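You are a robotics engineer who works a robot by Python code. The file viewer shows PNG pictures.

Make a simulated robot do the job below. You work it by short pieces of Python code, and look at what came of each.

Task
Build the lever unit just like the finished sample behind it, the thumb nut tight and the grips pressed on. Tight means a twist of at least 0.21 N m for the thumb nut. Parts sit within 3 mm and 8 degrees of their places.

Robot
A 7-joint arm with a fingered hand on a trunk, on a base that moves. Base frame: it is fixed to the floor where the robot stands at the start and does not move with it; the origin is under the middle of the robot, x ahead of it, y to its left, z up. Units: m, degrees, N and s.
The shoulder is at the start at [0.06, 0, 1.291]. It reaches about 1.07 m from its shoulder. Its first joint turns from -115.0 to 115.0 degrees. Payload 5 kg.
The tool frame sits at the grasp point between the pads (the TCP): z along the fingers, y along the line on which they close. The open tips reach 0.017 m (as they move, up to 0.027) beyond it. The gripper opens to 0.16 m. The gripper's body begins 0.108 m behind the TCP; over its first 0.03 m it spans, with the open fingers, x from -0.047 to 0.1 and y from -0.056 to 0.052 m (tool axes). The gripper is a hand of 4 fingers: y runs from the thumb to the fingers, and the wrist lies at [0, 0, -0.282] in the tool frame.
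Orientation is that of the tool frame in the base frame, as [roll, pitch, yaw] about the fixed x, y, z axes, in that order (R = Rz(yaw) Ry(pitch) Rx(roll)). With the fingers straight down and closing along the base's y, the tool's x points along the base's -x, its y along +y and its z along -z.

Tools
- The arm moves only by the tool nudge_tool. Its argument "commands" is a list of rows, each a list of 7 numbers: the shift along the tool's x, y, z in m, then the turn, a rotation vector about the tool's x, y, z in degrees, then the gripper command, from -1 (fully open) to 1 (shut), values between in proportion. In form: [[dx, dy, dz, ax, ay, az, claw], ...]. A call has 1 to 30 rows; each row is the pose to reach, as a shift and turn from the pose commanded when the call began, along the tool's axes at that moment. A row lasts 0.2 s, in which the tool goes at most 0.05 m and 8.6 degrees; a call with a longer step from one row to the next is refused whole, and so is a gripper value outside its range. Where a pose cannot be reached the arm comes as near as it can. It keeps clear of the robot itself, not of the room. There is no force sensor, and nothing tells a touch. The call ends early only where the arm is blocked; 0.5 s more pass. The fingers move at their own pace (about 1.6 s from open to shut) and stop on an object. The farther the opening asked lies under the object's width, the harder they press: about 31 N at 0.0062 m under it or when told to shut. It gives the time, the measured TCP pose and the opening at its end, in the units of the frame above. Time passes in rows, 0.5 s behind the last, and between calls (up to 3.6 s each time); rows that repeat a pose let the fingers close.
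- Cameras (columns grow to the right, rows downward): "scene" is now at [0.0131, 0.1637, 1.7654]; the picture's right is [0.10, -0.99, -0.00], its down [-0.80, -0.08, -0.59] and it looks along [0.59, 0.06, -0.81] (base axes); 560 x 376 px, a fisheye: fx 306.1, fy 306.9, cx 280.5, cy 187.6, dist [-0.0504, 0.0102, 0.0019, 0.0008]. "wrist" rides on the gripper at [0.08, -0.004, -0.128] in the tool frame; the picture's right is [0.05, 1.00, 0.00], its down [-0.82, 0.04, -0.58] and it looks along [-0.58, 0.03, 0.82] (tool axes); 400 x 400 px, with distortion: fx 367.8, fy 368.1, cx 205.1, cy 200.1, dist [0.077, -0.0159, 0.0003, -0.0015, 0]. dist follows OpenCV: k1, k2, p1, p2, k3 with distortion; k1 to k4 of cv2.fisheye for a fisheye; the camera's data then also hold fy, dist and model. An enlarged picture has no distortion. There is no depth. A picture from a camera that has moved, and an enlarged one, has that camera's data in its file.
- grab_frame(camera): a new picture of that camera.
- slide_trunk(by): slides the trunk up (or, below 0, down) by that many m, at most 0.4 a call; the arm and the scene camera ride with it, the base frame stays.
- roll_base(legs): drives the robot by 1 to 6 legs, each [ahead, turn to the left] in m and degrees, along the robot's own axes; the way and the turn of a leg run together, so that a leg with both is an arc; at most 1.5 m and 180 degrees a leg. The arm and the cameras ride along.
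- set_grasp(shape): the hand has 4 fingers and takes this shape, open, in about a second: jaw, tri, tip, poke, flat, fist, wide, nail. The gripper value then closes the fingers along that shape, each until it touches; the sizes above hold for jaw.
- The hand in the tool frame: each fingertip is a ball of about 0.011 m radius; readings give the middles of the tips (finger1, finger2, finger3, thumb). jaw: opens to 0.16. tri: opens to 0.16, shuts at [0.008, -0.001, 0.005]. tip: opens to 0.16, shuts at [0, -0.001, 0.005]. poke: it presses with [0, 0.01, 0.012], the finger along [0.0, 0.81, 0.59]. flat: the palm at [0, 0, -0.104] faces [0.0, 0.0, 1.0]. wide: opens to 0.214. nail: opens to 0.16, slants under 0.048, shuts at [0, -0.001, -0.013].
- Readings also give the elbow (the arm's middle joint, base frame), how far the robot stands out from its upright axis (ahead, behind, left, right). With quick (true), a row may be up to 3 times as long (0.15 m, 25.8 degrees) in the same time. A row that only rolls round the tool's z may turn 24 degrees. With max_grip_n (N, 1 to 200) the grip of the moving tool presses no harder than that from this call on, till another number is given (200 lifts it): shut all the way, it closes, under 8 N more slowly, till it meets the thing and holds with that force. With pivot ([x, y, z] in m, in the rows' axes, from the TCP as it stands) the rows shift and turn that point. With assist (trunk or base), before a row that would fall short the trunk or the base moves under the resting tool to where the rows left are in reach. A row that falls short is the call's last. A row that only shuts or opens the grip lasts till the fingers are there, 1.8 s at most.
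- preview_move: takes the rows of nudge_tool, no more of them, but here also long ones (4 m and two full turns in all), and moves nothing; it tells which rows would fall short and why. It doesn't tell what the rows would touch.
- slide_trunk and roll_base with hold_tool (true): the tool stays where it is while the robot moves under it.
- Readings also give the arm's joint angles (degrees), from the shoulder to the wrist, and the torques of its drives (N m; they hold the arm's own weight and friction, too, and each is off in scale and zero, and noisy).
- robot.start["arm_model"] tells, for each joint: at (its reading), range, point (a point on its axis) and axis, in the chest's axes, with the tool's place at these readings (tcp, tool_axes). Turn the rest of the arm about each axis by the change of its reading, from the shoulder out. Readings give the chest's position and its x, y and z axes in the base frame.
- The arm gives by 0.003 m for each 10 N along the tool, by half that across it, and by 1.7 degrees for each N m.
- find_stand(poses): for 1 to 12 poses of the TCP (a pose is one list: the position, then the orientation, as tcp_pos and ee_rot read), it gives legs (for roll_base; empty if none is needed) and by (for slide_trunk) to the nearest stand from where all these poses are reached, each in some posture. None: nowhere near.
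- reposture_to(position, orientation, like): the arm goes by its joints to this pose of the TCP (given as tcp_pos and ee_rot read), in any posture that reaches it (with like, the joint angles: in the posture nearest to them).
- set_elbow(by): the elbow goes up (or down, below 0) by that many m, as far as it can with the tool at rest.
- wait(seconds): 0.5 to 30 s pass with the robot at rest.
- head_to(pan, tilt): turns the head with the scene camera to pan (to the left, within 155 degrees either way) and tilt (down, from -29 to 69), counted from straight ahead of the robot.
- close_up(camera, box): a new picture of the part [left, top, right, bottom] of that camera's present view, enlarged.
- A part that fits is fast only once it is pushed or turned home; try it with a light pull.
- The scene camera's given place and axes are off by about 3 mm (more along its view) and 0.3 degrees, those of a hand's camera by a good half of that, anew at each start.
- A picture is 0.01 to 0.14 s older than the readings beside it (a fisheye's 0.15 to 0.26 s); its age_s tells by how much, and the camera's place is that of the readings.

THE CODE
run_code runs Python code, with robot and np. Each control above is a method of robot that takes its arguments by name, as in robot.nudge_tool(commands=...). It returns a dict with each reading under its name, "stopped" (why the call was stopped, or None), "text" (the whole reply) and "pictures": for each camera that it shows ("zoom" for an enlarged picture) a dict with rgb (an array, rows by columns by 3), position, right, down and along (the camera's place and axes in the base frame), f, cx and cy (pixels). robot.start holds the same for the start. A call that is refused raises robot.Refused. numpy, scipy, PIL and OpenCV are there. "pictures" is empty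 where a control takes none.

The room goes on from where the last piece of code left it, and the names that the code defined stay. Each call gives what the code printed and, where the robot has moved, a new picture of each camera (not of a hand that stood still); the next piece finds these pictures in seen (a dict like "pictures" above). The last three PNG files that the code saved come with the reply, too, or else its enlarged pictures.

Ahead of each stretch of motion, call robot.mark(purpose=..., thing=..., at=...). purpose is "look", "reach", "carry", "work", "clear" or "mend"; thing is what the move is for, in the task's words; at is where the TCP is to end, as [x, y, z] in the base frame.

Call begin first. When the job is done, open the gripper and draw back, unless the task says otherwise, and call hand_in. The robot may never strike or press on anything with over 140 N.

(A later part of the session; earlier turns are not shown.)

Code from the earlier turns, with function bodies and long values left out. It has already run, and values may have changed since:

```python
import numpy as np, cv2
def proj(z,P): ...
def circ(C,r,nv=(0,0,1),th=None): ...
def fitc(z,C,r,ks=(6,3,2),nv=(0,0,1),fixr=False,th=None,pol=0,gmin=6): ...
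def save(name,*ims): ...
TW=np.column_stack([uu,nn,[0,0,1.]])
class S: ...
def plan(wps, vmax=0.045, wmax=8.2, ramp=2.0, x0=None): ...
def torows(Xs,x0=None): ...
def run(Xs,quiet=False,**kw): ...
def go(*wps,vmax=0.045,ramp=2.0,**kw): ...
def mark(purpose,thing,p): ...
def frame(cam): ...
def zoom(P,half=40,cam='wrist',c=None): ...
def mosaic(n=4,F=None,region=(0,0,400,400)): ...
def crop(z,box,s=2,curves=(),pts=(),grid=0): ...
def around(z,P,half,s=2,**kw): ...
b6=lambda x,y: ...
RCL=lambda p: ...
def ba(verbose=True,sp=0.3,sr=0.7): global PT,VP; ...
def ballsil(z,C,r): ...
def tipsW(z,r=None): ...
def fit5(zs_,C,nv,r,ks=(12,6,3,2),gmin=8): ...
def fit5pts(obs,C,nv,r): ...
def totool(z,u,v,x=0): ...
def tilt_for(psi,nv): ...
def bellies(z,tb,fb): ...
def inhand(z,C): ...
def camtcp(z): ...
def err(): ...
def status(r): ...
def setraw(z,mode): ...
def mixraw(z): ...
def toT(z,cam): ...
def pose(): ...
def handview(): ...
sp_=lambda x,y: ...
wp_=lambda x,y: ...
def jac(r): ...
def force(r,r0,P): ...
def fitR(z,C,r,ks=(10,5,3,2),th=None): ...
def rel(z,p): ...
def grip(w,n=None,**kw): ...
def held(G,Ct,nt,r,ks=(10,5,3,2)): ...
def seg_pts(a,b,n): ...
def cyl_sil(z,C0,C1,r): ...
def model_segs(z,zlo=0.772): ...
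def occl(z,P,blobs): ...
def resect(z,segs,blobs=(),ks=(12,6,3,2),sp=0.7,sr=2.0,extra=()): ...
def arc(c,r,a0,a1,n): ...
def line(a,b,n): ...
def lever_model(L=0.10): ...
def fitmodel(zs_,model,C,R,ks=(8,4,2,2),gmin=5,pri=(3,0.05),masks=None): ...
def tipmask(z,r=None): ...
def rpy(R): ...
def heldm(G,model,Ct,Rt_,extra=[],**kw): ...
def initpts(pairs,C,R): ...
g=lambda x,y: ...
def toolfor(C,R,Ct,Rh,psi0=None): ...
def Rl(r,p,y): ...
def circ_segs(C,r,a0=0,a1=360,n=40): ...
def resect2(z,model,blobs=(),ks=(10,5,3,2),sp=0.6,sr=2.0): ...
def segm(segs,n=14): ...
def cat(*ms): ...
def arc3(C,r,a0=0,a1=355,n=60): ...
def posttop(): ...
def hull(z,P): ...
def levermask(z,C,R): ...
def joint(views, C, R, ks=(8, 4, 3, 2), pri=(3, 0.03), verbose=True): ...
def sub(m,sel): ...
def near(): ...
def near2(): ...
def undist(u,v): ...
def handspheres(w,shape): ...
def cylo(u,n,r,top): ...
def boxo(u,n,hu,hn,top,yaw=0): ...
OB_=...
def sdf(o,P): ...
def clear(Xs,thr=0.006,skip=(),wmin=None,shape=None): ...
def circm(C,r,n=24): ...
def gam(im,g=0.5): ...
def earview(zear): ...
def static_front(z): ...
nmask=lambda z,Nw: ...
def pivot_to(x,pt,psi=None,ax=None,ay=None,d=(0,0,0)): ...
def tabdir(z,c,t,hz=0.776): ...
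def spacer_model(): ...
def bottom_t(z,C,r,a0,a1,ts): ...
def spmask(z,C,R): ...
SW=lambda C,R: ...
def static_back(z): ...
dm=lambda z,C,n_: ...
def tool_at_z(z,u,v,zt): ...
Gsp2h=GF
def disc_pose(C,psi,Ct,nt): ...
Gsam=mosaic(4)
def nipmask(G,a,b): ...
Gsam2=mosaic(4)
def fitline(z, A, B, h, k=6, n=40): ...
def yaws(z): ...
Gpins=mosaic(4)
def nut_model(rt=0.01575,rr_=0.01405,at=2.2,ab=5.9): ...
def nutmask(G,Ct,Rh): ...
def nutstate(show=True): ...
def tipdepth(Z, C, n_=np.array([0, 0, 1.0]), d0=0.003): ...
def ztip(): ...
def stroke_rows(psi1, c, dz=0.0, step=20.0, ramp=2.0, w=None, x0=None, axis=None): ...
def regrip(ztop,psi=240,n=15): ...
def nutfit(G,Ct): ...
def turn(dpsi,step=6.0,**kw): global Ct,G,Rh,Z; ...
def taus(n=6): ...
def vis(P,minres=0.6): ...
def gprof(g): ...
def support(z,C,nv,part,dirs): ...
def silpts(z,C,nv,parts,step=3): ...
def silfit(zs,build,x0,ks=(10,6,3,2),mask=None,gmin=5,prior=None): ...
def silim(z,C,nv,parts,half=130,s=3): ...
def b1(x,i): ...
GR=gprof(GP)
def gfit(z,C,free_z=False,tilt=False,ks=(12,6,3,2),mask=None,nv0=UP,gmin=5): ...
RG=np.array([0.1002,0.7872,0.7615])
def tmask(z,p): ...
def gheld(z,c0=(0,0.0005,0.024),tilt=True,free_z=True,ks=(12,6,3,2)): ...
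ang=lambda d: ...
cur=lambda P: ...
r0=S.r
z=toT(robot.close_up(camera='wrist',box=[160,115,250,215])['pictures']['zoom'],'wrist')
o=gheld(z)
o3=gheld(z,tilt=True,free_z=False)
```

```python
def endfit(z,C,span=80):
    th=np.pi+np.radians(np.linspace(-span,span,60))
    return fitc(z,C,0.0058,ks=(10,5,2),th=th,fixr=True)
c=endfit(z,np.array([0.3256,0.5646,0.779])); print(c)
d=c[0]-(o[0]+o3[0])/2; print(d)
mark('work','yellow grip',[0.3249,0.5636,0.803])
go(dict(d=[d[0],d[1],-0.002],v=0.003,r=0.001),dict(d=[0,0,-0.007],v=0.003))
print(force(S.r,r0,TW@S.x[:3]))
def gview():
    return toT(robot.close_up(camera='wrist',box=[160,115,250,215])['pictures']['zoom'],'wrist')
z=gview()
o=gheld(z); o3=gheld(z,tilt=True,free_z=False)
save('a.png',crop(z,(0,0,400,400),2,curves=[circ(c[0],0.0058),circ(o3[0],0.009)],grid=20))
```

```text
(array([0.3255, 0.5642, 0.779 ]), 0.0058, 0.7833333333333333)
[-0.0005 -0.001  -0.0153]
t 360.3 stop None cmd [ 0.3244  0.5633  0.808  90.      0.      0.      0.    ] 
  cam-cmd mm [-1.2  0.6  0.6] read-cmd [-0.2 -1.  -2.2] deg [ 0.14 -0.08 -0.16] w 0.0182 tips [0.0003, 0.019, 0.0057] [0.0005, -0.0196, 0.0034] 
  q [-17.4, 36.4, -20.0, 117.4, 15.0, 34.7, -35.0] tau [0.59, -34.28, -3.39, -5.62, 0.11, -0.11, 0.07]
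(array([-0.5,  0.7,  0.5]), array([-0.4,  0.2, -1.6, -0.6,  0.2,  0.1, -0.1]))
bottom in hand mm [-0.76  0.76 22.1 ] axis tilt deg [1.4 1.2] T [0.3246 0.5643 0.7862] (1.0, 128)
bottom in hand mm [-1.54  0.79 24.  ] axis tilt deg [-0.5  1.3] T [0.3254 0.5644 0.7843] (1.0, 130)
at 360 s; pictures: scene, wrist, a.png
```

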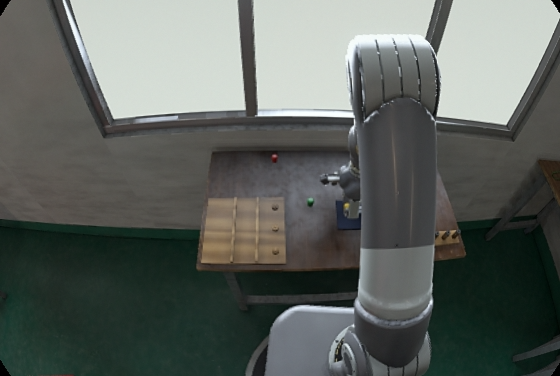

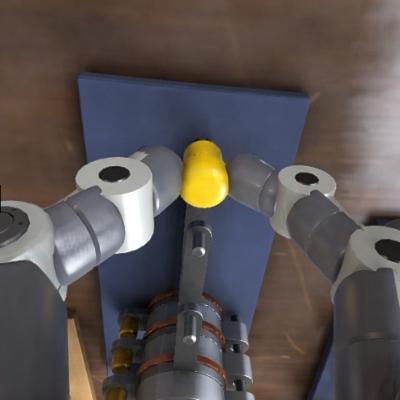

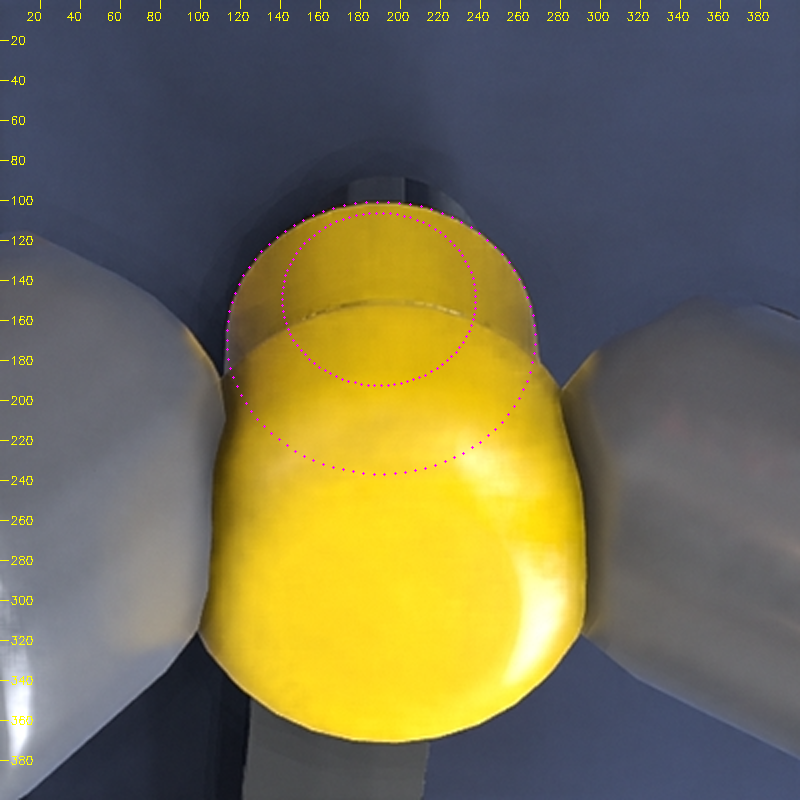

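```python
go(dict(d=[0,0,-0.011],v=0.003))
print(force(S.r,r0,TW@S.x[:3]))
z=gview()
o=gheld(z); o3=gheld(z,tilt=True,free_z=False)
G1=mosaic(2,region=(100,60,320,380))
save('a.png',crop(z,(0,0,400,400),2,curves=[circ(c[0],0.0058),circ(o3[0],0.009)],grid=20),G1['rgb'])
```

```text
t 361.6 stop None cmd [ 0.3244  0.5633  0.797  90.      0.      0.      0.    ] 
  cam-cmd mm [-0.8 -0.1  7.2] read-cmd [-0.1 -1.   4.7] deg [ 0.27 -0.04 -0.07] w 0.0187 tips [-0.0003, 0.0176, 0.0053] [0.0005, -0.0196, 0.0034] 
  q [-16.9, 37.1, -19.4, 117.2, 15.7, 33.7, -35.2] tau [1.35, -26.07, -2.44, -3.87, -0.31, -0.82, 0.09]
(array([-4.2,  5.4,  4.2]), array([-1.7,  6.9,  1.3, -1. , -2.3, -3. ,  3.4]))
bottom in hand mm [-0.46  0.89 20.59] axis tilt deg [1.9 0.4] T [0.3241 0.5641 0.7836] (1.0, 123)
bottom in hand mm [-1.86  0.95 24.  ] axis tilt deg [-1.7  0.6] T [0.3255 0.5642 0.7802] (1.0, 123)
mosaic 659 771 869 1.1 s
at 362 s; pictures: scene, wrist, a.png
```

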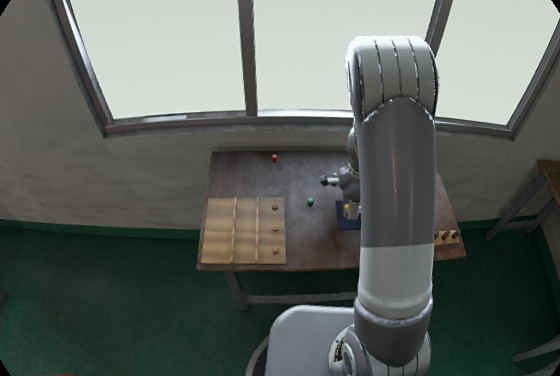

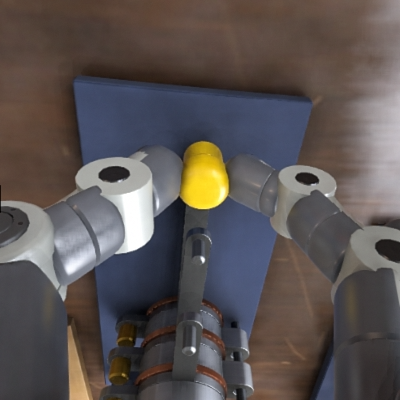

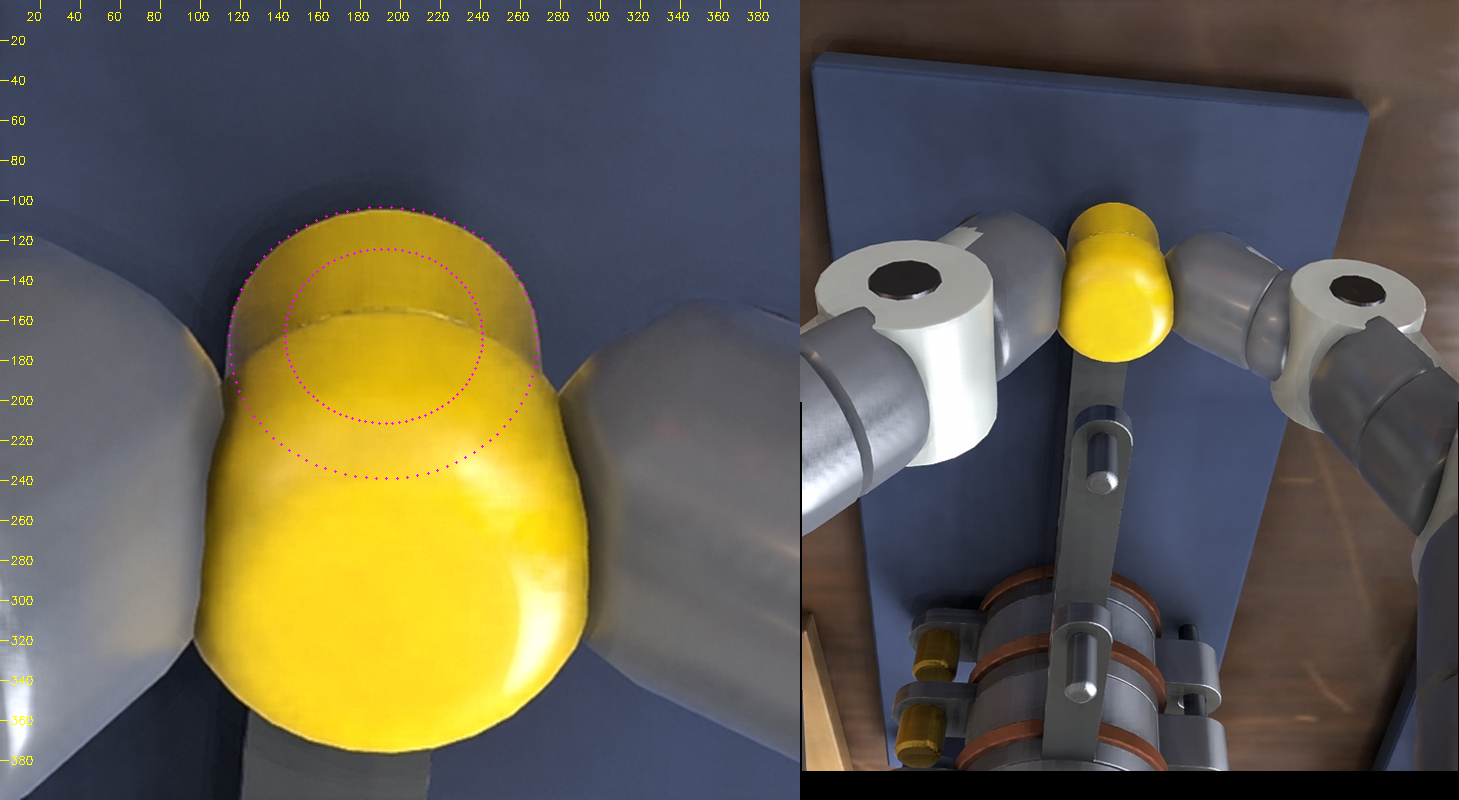

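```python
def plateref(G):
    # position of fixed marks in the picture, to see the true motion of the hand
    return G
def track(G0,G1_,P,half=30):
    # pixel shift of the patch round P between two mosaics taken with the same box
    u,v=proj(G0,np.array(P)); u,v=int(u),int(v)
    t=cv2.cvtColor(G0['rgb'][v-half:v+half,u-half:u+half],cv2.COLOR_RGB2GRAY); im=cv2.cvtColor(G1_['rgb'],cv2.COLOR_RGB2GRAY)
    m=60; x0,y0=max(u-half-m,0),max(v-half-m,0); R=cv2.matchTemplate(im[y0:v+half+m,x0:u+half+m],t,cv2.TM_CCOEFF_NORMED)
    j,i=np.unravel_index(R.argmax(),R.shape); f=lambda a,b,c:(a-c)/(2*(a-2*b+c))
    return np.array([x0+i+f(*R[j,i-1:i+2])-(u-half),y0+j+f(*R[j-1:j+2,i])-(v-half)]).round(2),round(float(R.max()),2)
go(dict(d=[0,0,-0.004],v=0.003))
print(force(S.r,r0,TW@S.x[:3]))
z=gview(); o=gheld(z); o3=gheld(z,tilt=True,free_z=False)
G2=mosaic(2,region=(100,60,320,380))
for P in [(0.391,0.562,0.835),(0.3583,0.5648,0.8125),(0.4595,0.593,0.80)]: print(track(G1,G2,P))
save('a.png',G1['rgb'],G2['rgb'])
```

```text
t 362.4 stop None cmd [ 0.3244  0.5633  0.793  90.      0.      0.      0.    ] 
  cam-cmd mm [-1.  -0.3  9.9] read-cmd [0.8 0.3 7.8] deg [ 0.41 -0.01 -0.07] w 0.0197 tips [-0.0003, 0.0176, 0.0053] [0.0005, -0.0196, 0.0034] 
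  q [-16.8, 37.2, -19.3, 117.3, 15.8, 33.5, -35.2] tau [3.05, -20.02, -2.19, -1.9, -0.17, -0.86, 0.08]
(array([-7.7, 10.6,  8. ]), array([-2.1, 11.2,  3.4, -1.6, -2.3, -2.6,  3.2]))
bottom in hand mm [-4.7   1.35 29.73] axis tilt deg [-5.2 -3.8] T [0.3282 0.5644 0.7731] (0.93, 68)
bottom in hand mm [-2.13  0.91 24.  ] axis tilt deg [-2.3  0.6] T [0.3256 0.564  0.7789] (1.0, 122)
mosaic 659 771 869 1.3 s
(array([0.12, 3.37]), 0.98)
(array([-0.03,  2.79]), 0.99)
(array([-0.08,  2.27]), 0.99)
at 362 s; pictures: scene, wrist, a.png
```

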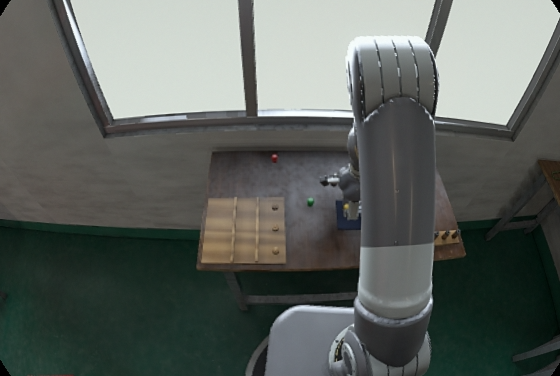

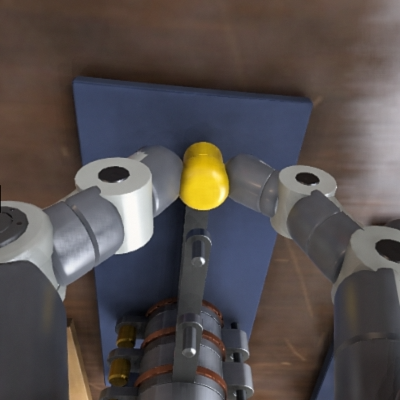

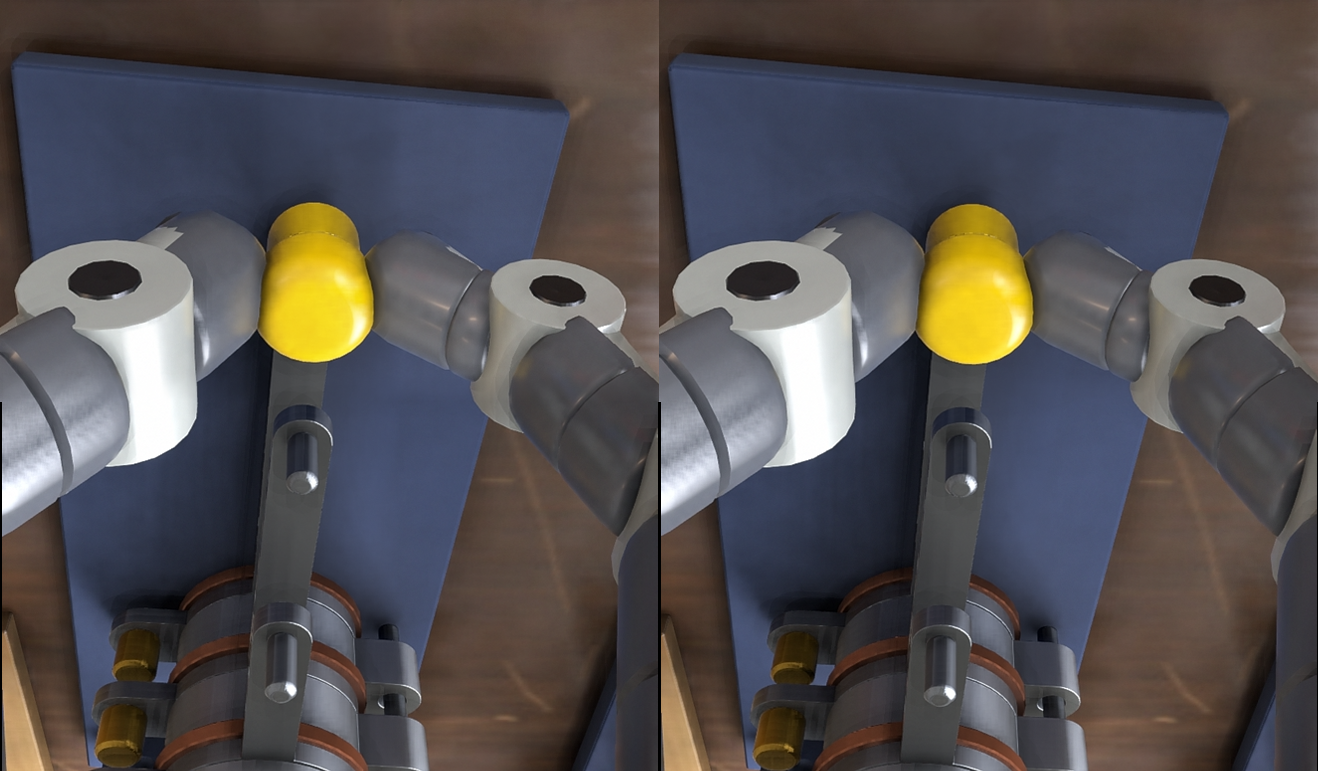

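```python
go(dict(z=0.8075,v=0.005))
print(force(S.r,r0,TW@S.x[:3]))
z=gview(); o=gheld(z); o3=gheld(z,tilt=True,free_z=False)
G3=mosaic(2,region=(100,60,320,380))
for P in [(0.391,0.562,0.835),(0.3583,0.5648,0.8125),(0.4595,0.593,0.80)]: print(track(G1,G3,P))
save('a.png',G1['rgb'],G3['rgb'])
```

```text
t 363.8 stop None cmd [ 0.3244  0.5633  0.8075 90.      0.      0.      0.    ] 
  cam-cmd mm [-0.  -0.8 -0.1] read-cmd [ 0.4 -1.5 -1.7] deg [ 0.27 -0.01 -0.1 ] w 0.0185 tips [-0.0007, 0.0195, 0.005] [0.0005, -0.0196, 0.0034] 
  q [-17.2, 36.4, -19.7, 117.6, 15.1, 34.2, -34.9] tau [-0.29, -33.38, -2.56, -4.79, -0.04, 0.46, 0.07]
(array([ 0.1,  0.3, -1.4]), array([-1.4,  1.1, -0.2,  0.5,  1.2,  1.5, -1.7]))
bottom in hand mm [-0.98  1.03 22.49] axis tilt deg [0.8 0.5] T [0.3254 0.564  0.785 ] (1.0, 131)
bottom in hand mm [-1.59  1.08 24.  ] axis tilt deg [-0.7  0.5] T [0.326  0.564  0.7835] (1.0, 132)
mosaic 659 771 869 1.1 s
(array([  3.48, -21.24]), 0.97)
(array([  2.91, -16.67]), 0.99)
(array([  1.11, -14.94]), 0.98)
at 364 s; pictures: scene, wrist, a.png
```

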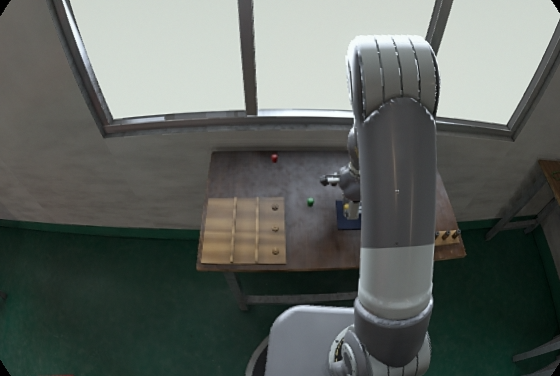

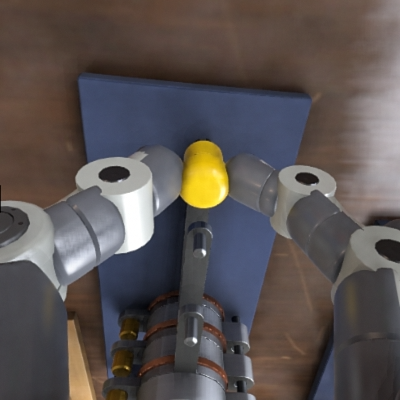

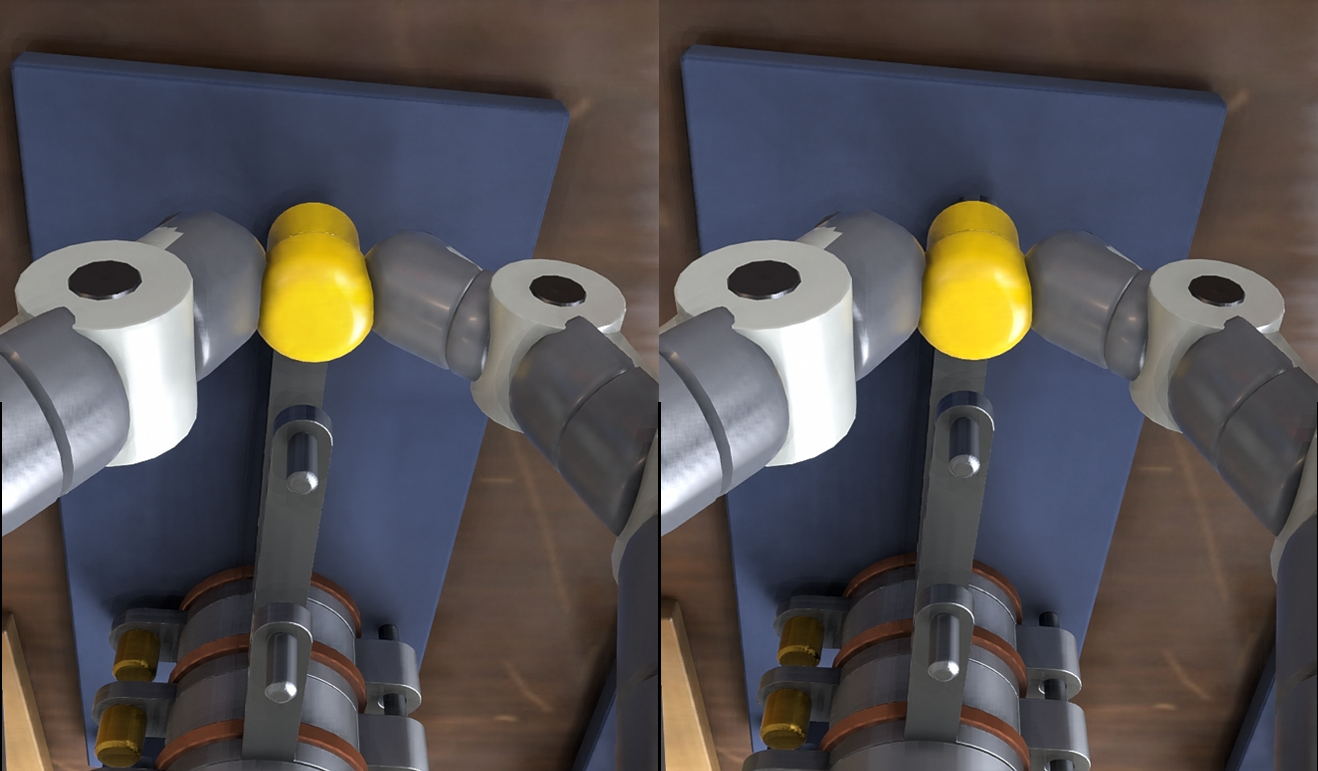

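```python
for G in [Gsam2,Gsp2h,Gsam]:
  for nm,uc,zt,ua,ub in [('green',0.4646,0.8253,0.478,0.503),('red',0.4318,0.8022,0.446,0.46)]:
    o_=gfit(G,(uc,0.7285,zt),ks=(16,8,4,2))
    e=[]
    for dn in (-0.006,0.006):
        r_=fitline(G,proj(G,np.array([ua,o_[0][1]+dn,zt])),proj(G,np.array([ub,o_[0][1]+dn,zt])),zt,k=9); e.append((r_[0][1]+r_[1][1])/2); 
    t=(o_[0][1]-G['position'][1])/(G['position'][2]-zt)
    print(nm,o_[0].round(4),np.round(e,4),'width',round((e[1]-e[0])*1e3,1),'gap',round((o_[0][1]-np.mean(e))/t*1e3,1))
zq=zoom(np.array([0.32,0.5642,0.781]),22)
save('a.png',crop(zq,(0,0,400,400),2,grid=20),around(Gsam2,(0.445,0.727,0.82),170,2.4))
```

```text
green [0.4646 0.7286 0.8253] [0.7216 0.7337] width 12.1 gap 0.8
red [0.432  0.7278 0.8022] [0.7209 0.7329] width 12.0 gap 0.8
green [0.4633 0.7293 0.8253] [0.722  0.7341] width 12.1 gap 1.0
red [0.4308 0.7283 0.8022] [0.7212 0.7333] width 12.1 gap 0.9
green [0.4644 0.7301 0.8253] [0.7223 0.7345] width 12.2 gap 1.3
red [0.4317 0.7291 0.8022] [0.7217 0.7337] width 12.0 gap 1.2
at 364 s; pictures: a.png
```

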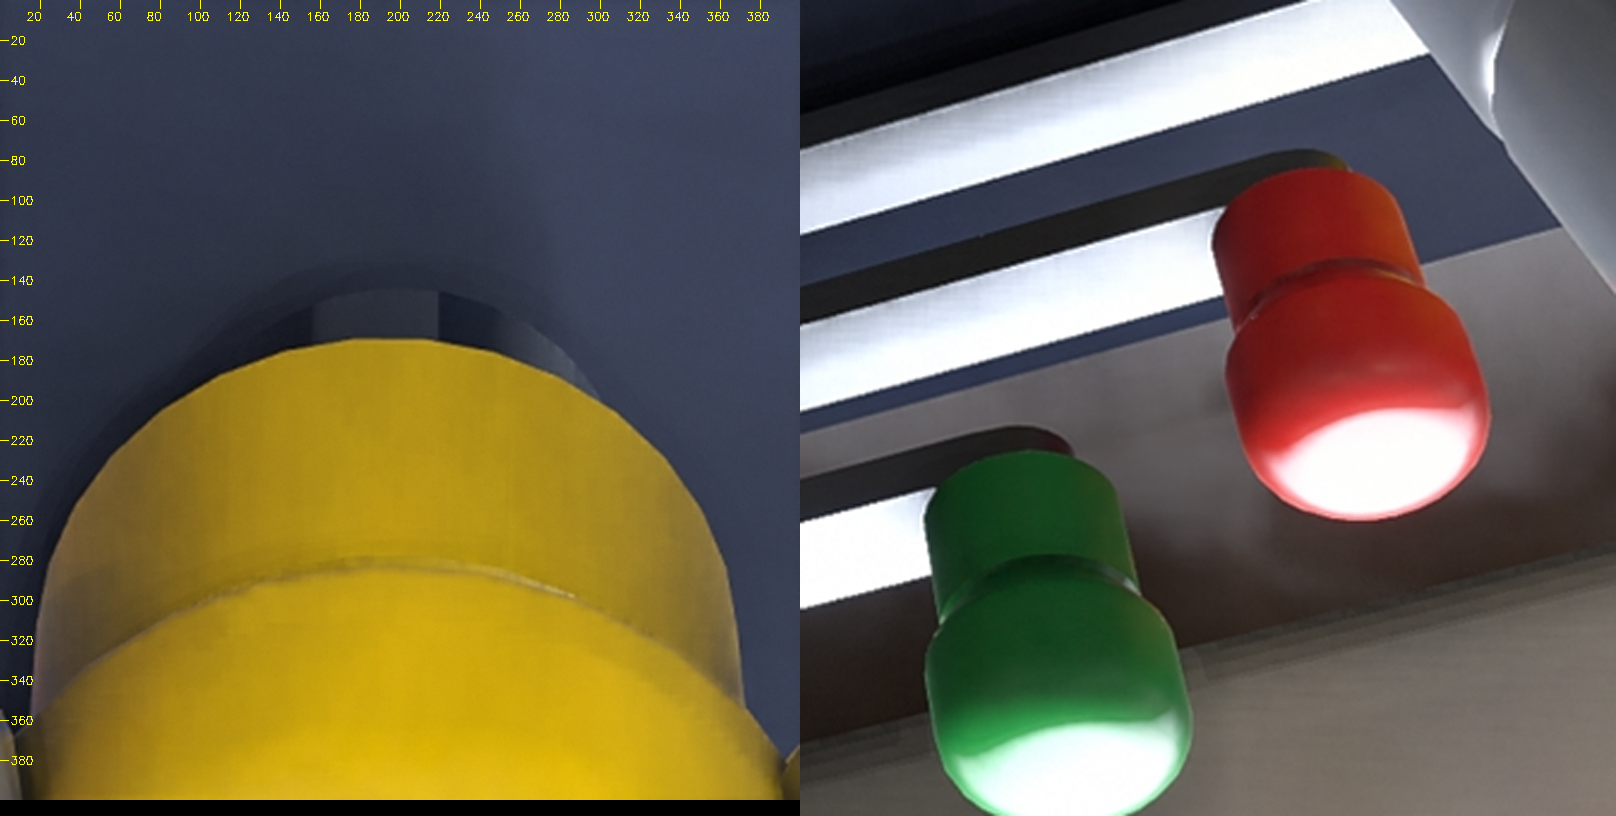

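```python
mark('mend','yellow grip',[0.3244,0.5633,0.8045])
X=np.vstack([plan([dict(z=0.8185,v=0.006)]),plan([dict(z=0.8035,v=0.004)],x0=np.r_[S.x[:2],0.8185,S.x[3:]])])
run(X,max_grip_n=31)
print(S.r['fingertips'])
z=gview(); o=gheld(z); o3=gheld(z,tilt=True,free_z=False)
G4=mosaic(2,region=(100,60,320,380))
for P in [(0.391,0.562,0.835),(0.3583,0.5648,0.8125),(0.4595,0.593,0.80)]: print(track(G1,G4,P))
zq=zoom(np.array([0.32,0.5642,0.781]),22)
save('a.png',crop(zq,(0,0,400,400),2,grid=20),G4['rgb'])
```

```text
t 366.0 stop None cmd [ 0.3244  0.5633  0.8035 90.      0.      0.      0.    ] 
  cam-cmd mm [-2.1  0.7  0.2] read-cmd [-0.1 -0.6 -1.4] deg [ 0.13  0.05 -0.09] w 0.0185 tips [-0.0004, 0.0188, 0.0047] [0.0005, -0.0196, 0.0034] 
  q [-16.9, 36.8, -19.4, 117.4, 15.2, 34.0, -34.8] tau [0.75, -34.62, -3.23, -5.95, -0.09, -0.42, 0.03]
[[0.0293, 0.0952, 0.004], [-0.0004, 0.0188, 0.0047], [-0.0297, 0.0949, 0.004], [0.0005, -0.0196, 0.0034]]
bottom in hand mm [-0.94  0.99 22.24] axis tilt deg [0.8 0.9] T [0.3243 0.5646 0.7814] (1.0, 128)
bottom in hand mm [-1.65  1.03 24.  ] axis tilt deg [-1.1  0.9] T [0.325  0.5647 0.7796] (1.0, 128)
mosaic 659 771 869 1.2 s
(array([ 0.34, -5.76]), 0.97)
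(array([ 0.26, -4.63]), 0.99)
(array([ 0.57, -3.67]), 0.98)
at 366 s; pictures: scene, wrist, a.png
```

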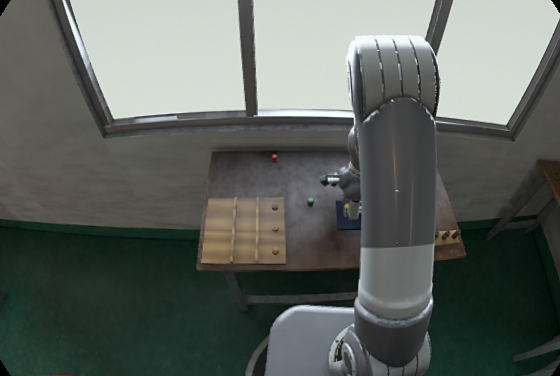

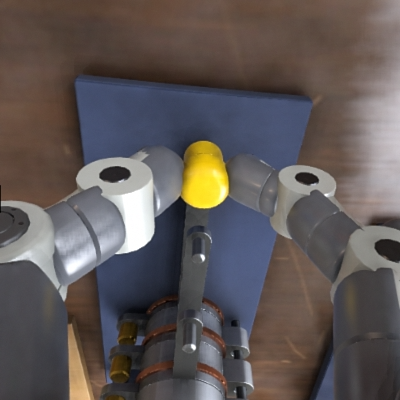

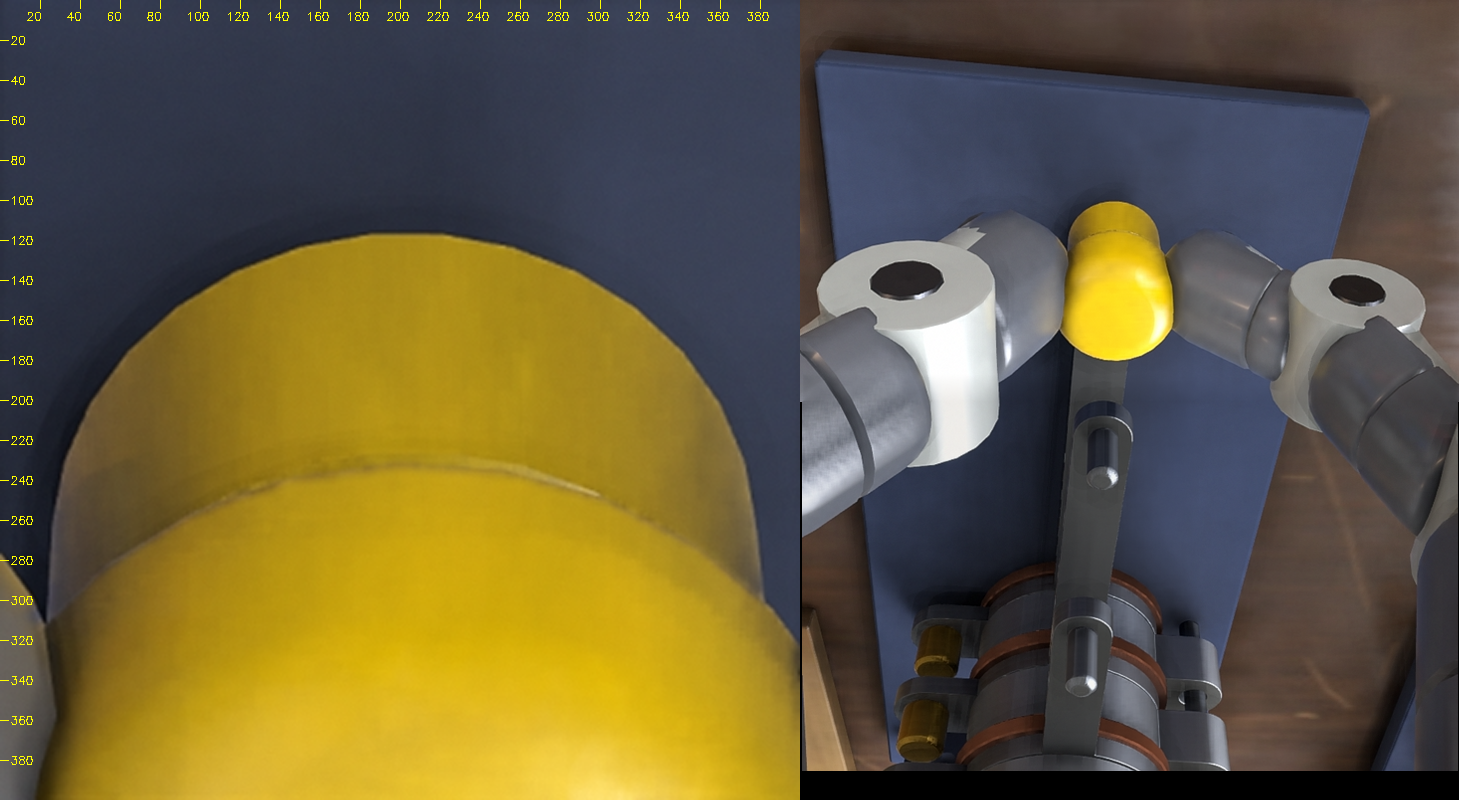

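```python
mark('work','yellow grip',[0.3244,0.5633,0.802])
r1=S.r
go(dict(z=0.790,v=0.003))
print(S.r['fingertips'])
z=gview(); o3=gheld(z,tilt=True,free_z=False)
G5=mosaic(2,region=(100,60,320,380))
for P in [(0.391,0.562,0.835),(0.3583,0.5648,0.8125),(0.4595,0.593,0.80)]: print(track(G1,G5,P))
print('grip',track(G1,G5,(0.3245,0.5643,0.80),half=50))
save('a.png',G4['rgb'],G5['rgb'])
```

```text
t 367.5 stop None cmd [ 0.3244  0.5633  0.79   90.      0.      0.      0.    ] 
  cam-cmd mm [-1.  -0.2 11.4] read-cmd [-0.  -0.3  9.9] deg [ 0.56  0.05 -0.17] w 0.0205 tips [-0.0006, 0.0189, 0.0041] [0.0005, -0.0196, 0.0034] 
  q [-16.4, 37.2, -18.9, 117.3, 15.7, 33.2, -34.9] tau [2.2, -15.71, -2.44, -1.69, -0.21, -1.11, 0.11]
[[0.0293, 0.0952, 0.004], [-0.0006, 0.0189, 0.0041], [-0.0297, 0.0949, 0.004], [0.0005, -0.0196, 0.0034]]
bottom in hand mm [-2.62  1.12 24.  ] axis tilt deg [-0.6 -1.2] T [0.326  0.5643 0.7774] (0.9, 88)
mosaic 659 771 869 1.1 s
(array([1.26, 7.51]), 0.97)
(array([0.71, 5.78]), 0.99)
(array([0.98, 4.48]), 0.98)
grip (array([1.14, 4.18]), 0.99)
at 368 s; pictures: scene, wrist, a.png
```

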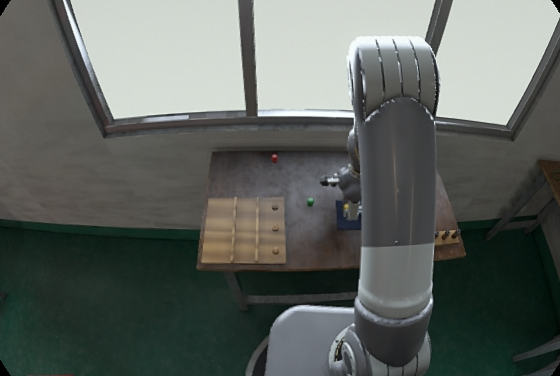

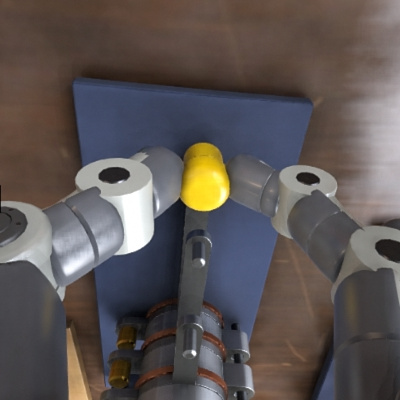

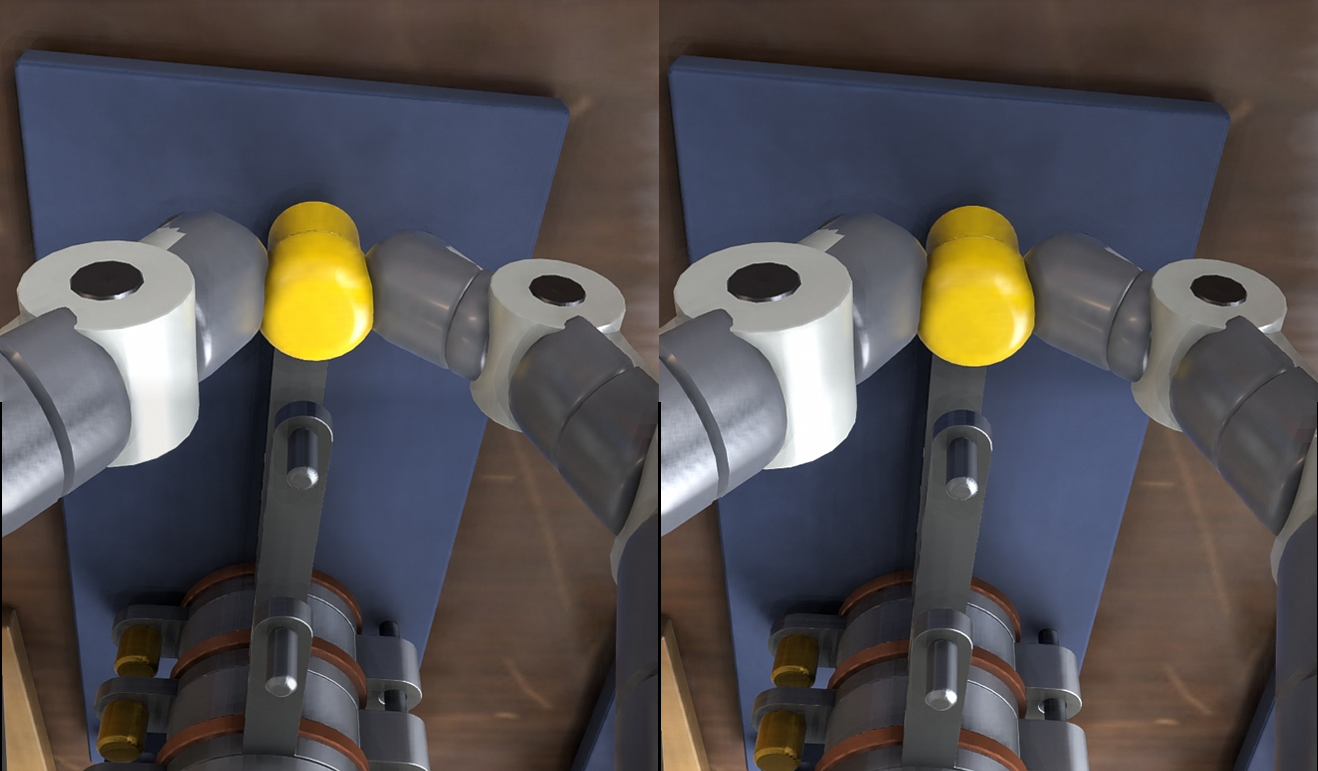

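```python
go(dict(z=0.8060,v=0.005))
print(S.r['fingertips'])
z=gview(); o3=gheld(z,tilt=True,free_z=False)
G6=mosaic(2,region=(100,60,320,380))
for P in [(0.391,0.562,0.835),(0.3583,0.5648,0.8125),(0.4595,0.593,0.80)]: print(track(G1,G6,P))
print('grip',track(G4,G6,(0.3245,0.5643,0.80),half=50))
zq=zoom(np.array([0.32,0.5642,0.781]),22)
save('a.png',crop(zq,(0,0,400,400),2,grid=20),G6['rgb'])
```

```text
t 368.9 stop None cmd [ 0.3244  0.5633  0.806  90.      0.      0.      0.    ] 
  cam-cmd mm [-1.  -0.5 -1.6] read-cmd [ 1.2  0.7 -4. ] deg [0.26 0.01 0.04] w 0.0195 tips [-0.0003, 0.018, 0.0053] [0.0005, -0.0196, 0.0034] 
  q [-16.7, 36.7, -19.1, 117.5, 15.1, 33.8, -34.7] tau [2.19, -37.6, -4.48, -5.26, -0.44, 0.15, 0.05]
[[0.0293, 0.0952, 0.004], [-0.0003, 0.018, 0.0053], [-0.0297, 0.0949, 0.004], [0.0005, -0.0196, 0.0034]]
bottom in hand mm [-1.63  0.96 24.  ] axis tilt deg [-1.1  0.7] T [0.3255 0.564  0.7812] (1.0, 124)
mosaic 659 771 869 1.0 s
(array([-0.14, -5.14]), 0.98)
(array([-0.19, -4.21]), 0.99)
(array([ 0.01, -3.12]), 0.99)
grip (array([-1.11,  0.13]), 1.0)
at 369 s; pictures: scene, wrist, a.png
```

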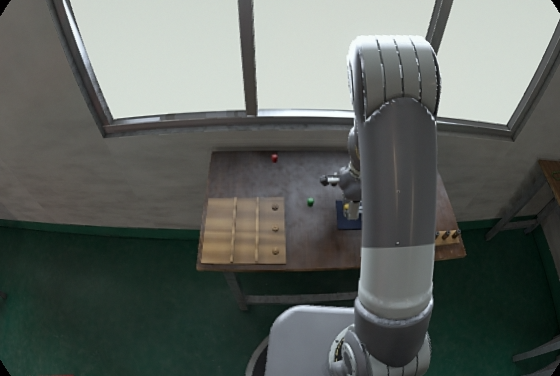

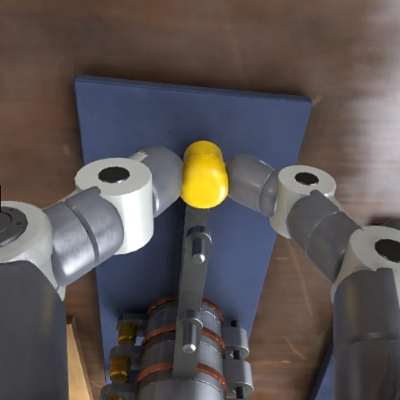

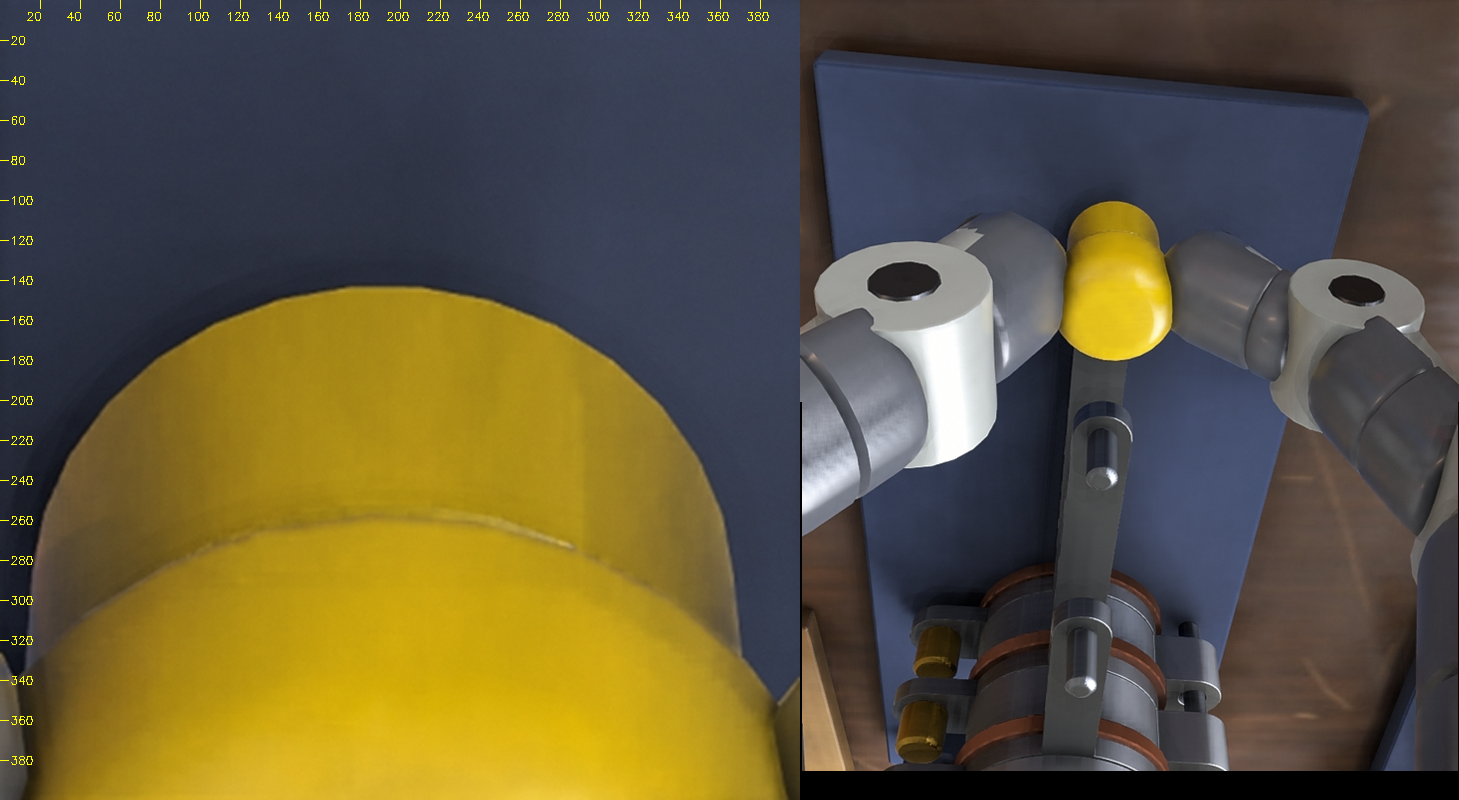

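```python
OB_.pop('pinL',None); OB_['yellowP']=cylo(0.3252,0.5643,0.011,0.807)
mark('clear','yellow grip',[0.3244,0.5633,0.85])
x=S.x.copy(); x[2]=0.8045; x[6]=0.038
grip(0.038); S.sq=0
X=plan([dict(z=0.855,r=0.02,v=0.025),dict(u=0.125,n=0.763,z=0.86,psi=160,r=0.04),dict(u=RG[0],n=RG[1],z=0.82)])
clear(X,0.015); print(X.round(3))
print(robot.preview_move(commands=torows(X))['text'])
```

```text
t 370.4 stop None cmd [ 0.3244  0.5633  0.806  90.      0.      0.      0.038 ] 
  cam-cmd mm [-0.2 -0.8 -0.8] read-cmd [ 0.9 -1.3 -1.4] deg [ 0.12 -0.06 -0.14] w 0.0372 tips [0.0003, 0.0293, 0.0055] [0.0, -0.0314, 0.0037] 
  q [-16.9, 36.5, -19.4, 117.4, 14.7, 34.2, -34.6] tau [-0.17, -33.81, -2.53, -5.09, -0.04, 0.0, 0.11]
clear: {'yellowP': (np.float64(5.5), 'f0', 0.0)} rows 14
[[  0.324   0.563   0.811  90.      0.      0.      0.038]
 [  0.324   0.563   0.828  90.      0.      0.      0.038]
 [  0.32    0.568   0.852  91.687   0.      0.      0.038]
 [  0.298   0.59    0.856  99.285   0.      0.      0.038]
 [  0.276   0.612   0.856 106.919   0.      0.      0.038]
 [  0.254   0.633   0.857 114.554   0.      0.      0.038]
 [  0.233   0.655   0.857 122.188   0.      0.      0.038]
 [  0.211   0.677   0.858 129.822   0.      0.      0.038]
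 [  0.189   0.699   0.858 137.457   0.      0.      0.038]
 [  0.167   0.72    0.859 145.091   0.      0.      0.038]
 [  0.145   0.742   0.859 152.726   0.      0.      0.038]
 [  0.119   0.769   0.848 159.452   0.      0.      0.038]
 [  0.105   0.783   0.827 160.      0.      0.      0.038]
 [  0.1     0.787   0.82  160.      0.      0.      0.038]]
every row is in reach
fingertips at the last pose, as now bent (base frame): [[0.614, 0.515, 0.834], [0.672, 0.433, 0.813], [0.672, 0.53, 0.831], [0.691, 0.376, 0.815]]
at 370 s; pictures: scene, wrist
```

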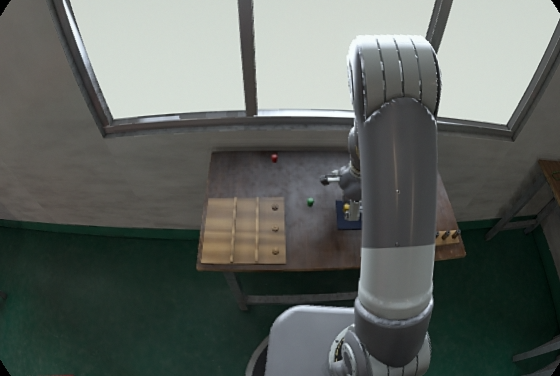

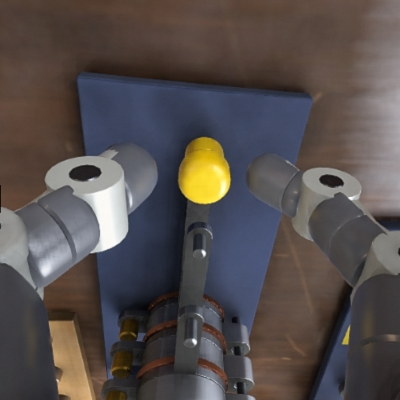

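```python
z=gview(); o=gfit(z,(0.3252,0.5643,0.780),free_z=False,tilt=True); print(o)
mark('reach','red grip',[*RG[:2],0.7855])
run(X)
z=zoom(RG+[0,0,0.014],45); o=gfit(z,RG); print(o, rel(z,o[0])); of=gfit(z,RG,free_z=True); print(of,rel(z,of[0]))
save('a.png',silim(z,o[0],o[1],GR,half=200,s=1.5))
```

```text
(array([0.325 , 0.5644, 0.78  ]), array([0.0011, 0.0015, 1.    ]), 1.0, 253)
t 373.7 stop None cmd [  0.1002   0.7872   0.82   160.       0.       0.       0.038 ] 
  cam-cmd mm [ 3.8 -5.7  9.9] read-cmd [ 5.6 -5.7  8.7] deg [3.45 3.65 2.27] w 0.0374 tips [0.0003, 0.0293, 0.0055] [0.0, -0.0314, 0.0037] 
  q [-20.1, 57.3, -1.6, 67.4, -10.9, 60.2, -78.7] tau [-11.19, -37.1, 3.28, -12.12, 1.59, -3.52, 1.11]
(array([0.1005, 0.7851, 0.761 ]), array([-0.,  0.,  1.]), 0.88, 155) [0.0967 0.7909 0.7511]
(array([0.1005, 0.7852, 0.7609]), array([-0.,  0.,  1.]), 0.88, 155) [0.0967 0.7909 0.751 ]
at 374 s; pictures: scene, wrist, a.png
```

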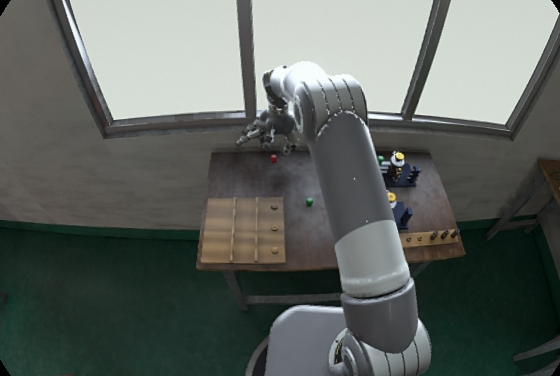

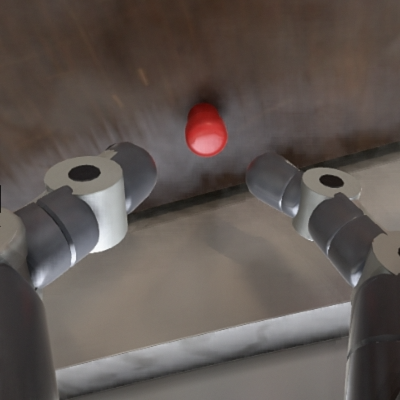

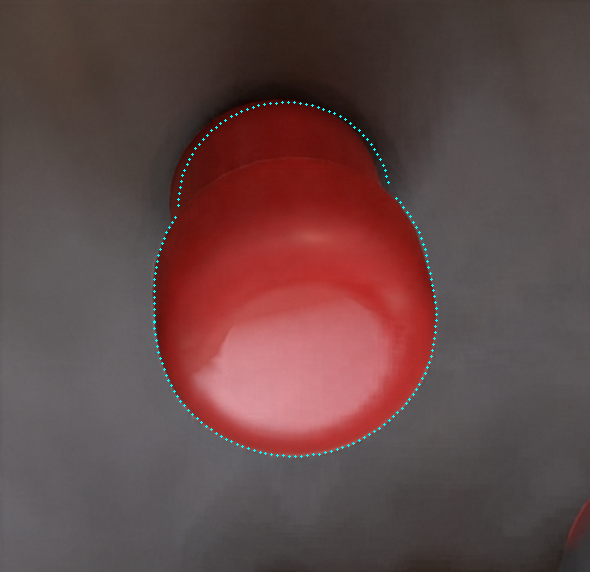

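```python
print(S.r['text'])
c=frame('scene')
zs1=zoom(np.array([0.07,0.82,0.87]),45,'scene',c)
Gw=mosaic(4)
save('a.png',crop(zs1,(0,0,2000,2000),2.5,grid=40))
save('b.png',Gw['rgb'])
```

```text
t: 373.7
tcp_pos: [0.6802, 0.399, 0.8287]
ee_rot: [175.4, 2.1, -159.9]
width: 0.0374
shape: tip
fingertips: [[0.0303, 0.1252, -0.0151], [0.0003, 0.0293, 0.0055], [-0.0303, 0.1204, -0.0116], [0.0, -0.0314, 0.0037]]
joint angles: [-20.1, 57.3, -1.6, 67.4, -10.9, 60.2, -78.7]
joint torques: [-11.19, -37.1, 3.28, -12.12, 1.59, -3.52, 1.11]
elbow: [0.457, 0.1123, 1.2974]
joints allow a turn about the tool's z of: [290.0, -110.0]
trunk travel left (down, up): [-0.73, 0.26]
robot x, y, heading: [0.1897, -0.1911, 31.5]
stands out: [0.792, 0.302, 0.389, 0.345]
chest position: [0.1889, -0.194, 1.123]
chest axes: [[0.8516, 0.5242, 0.0032], [-0.5242, 0.8516, 0.0023], [-0.0015, -0.0036, 1.0]]
head pan, tilt: [5.7, 53.7]
mosaic 1428 1443 1328 5.1 s
at 374 s; pictures: a.png, b.png
```

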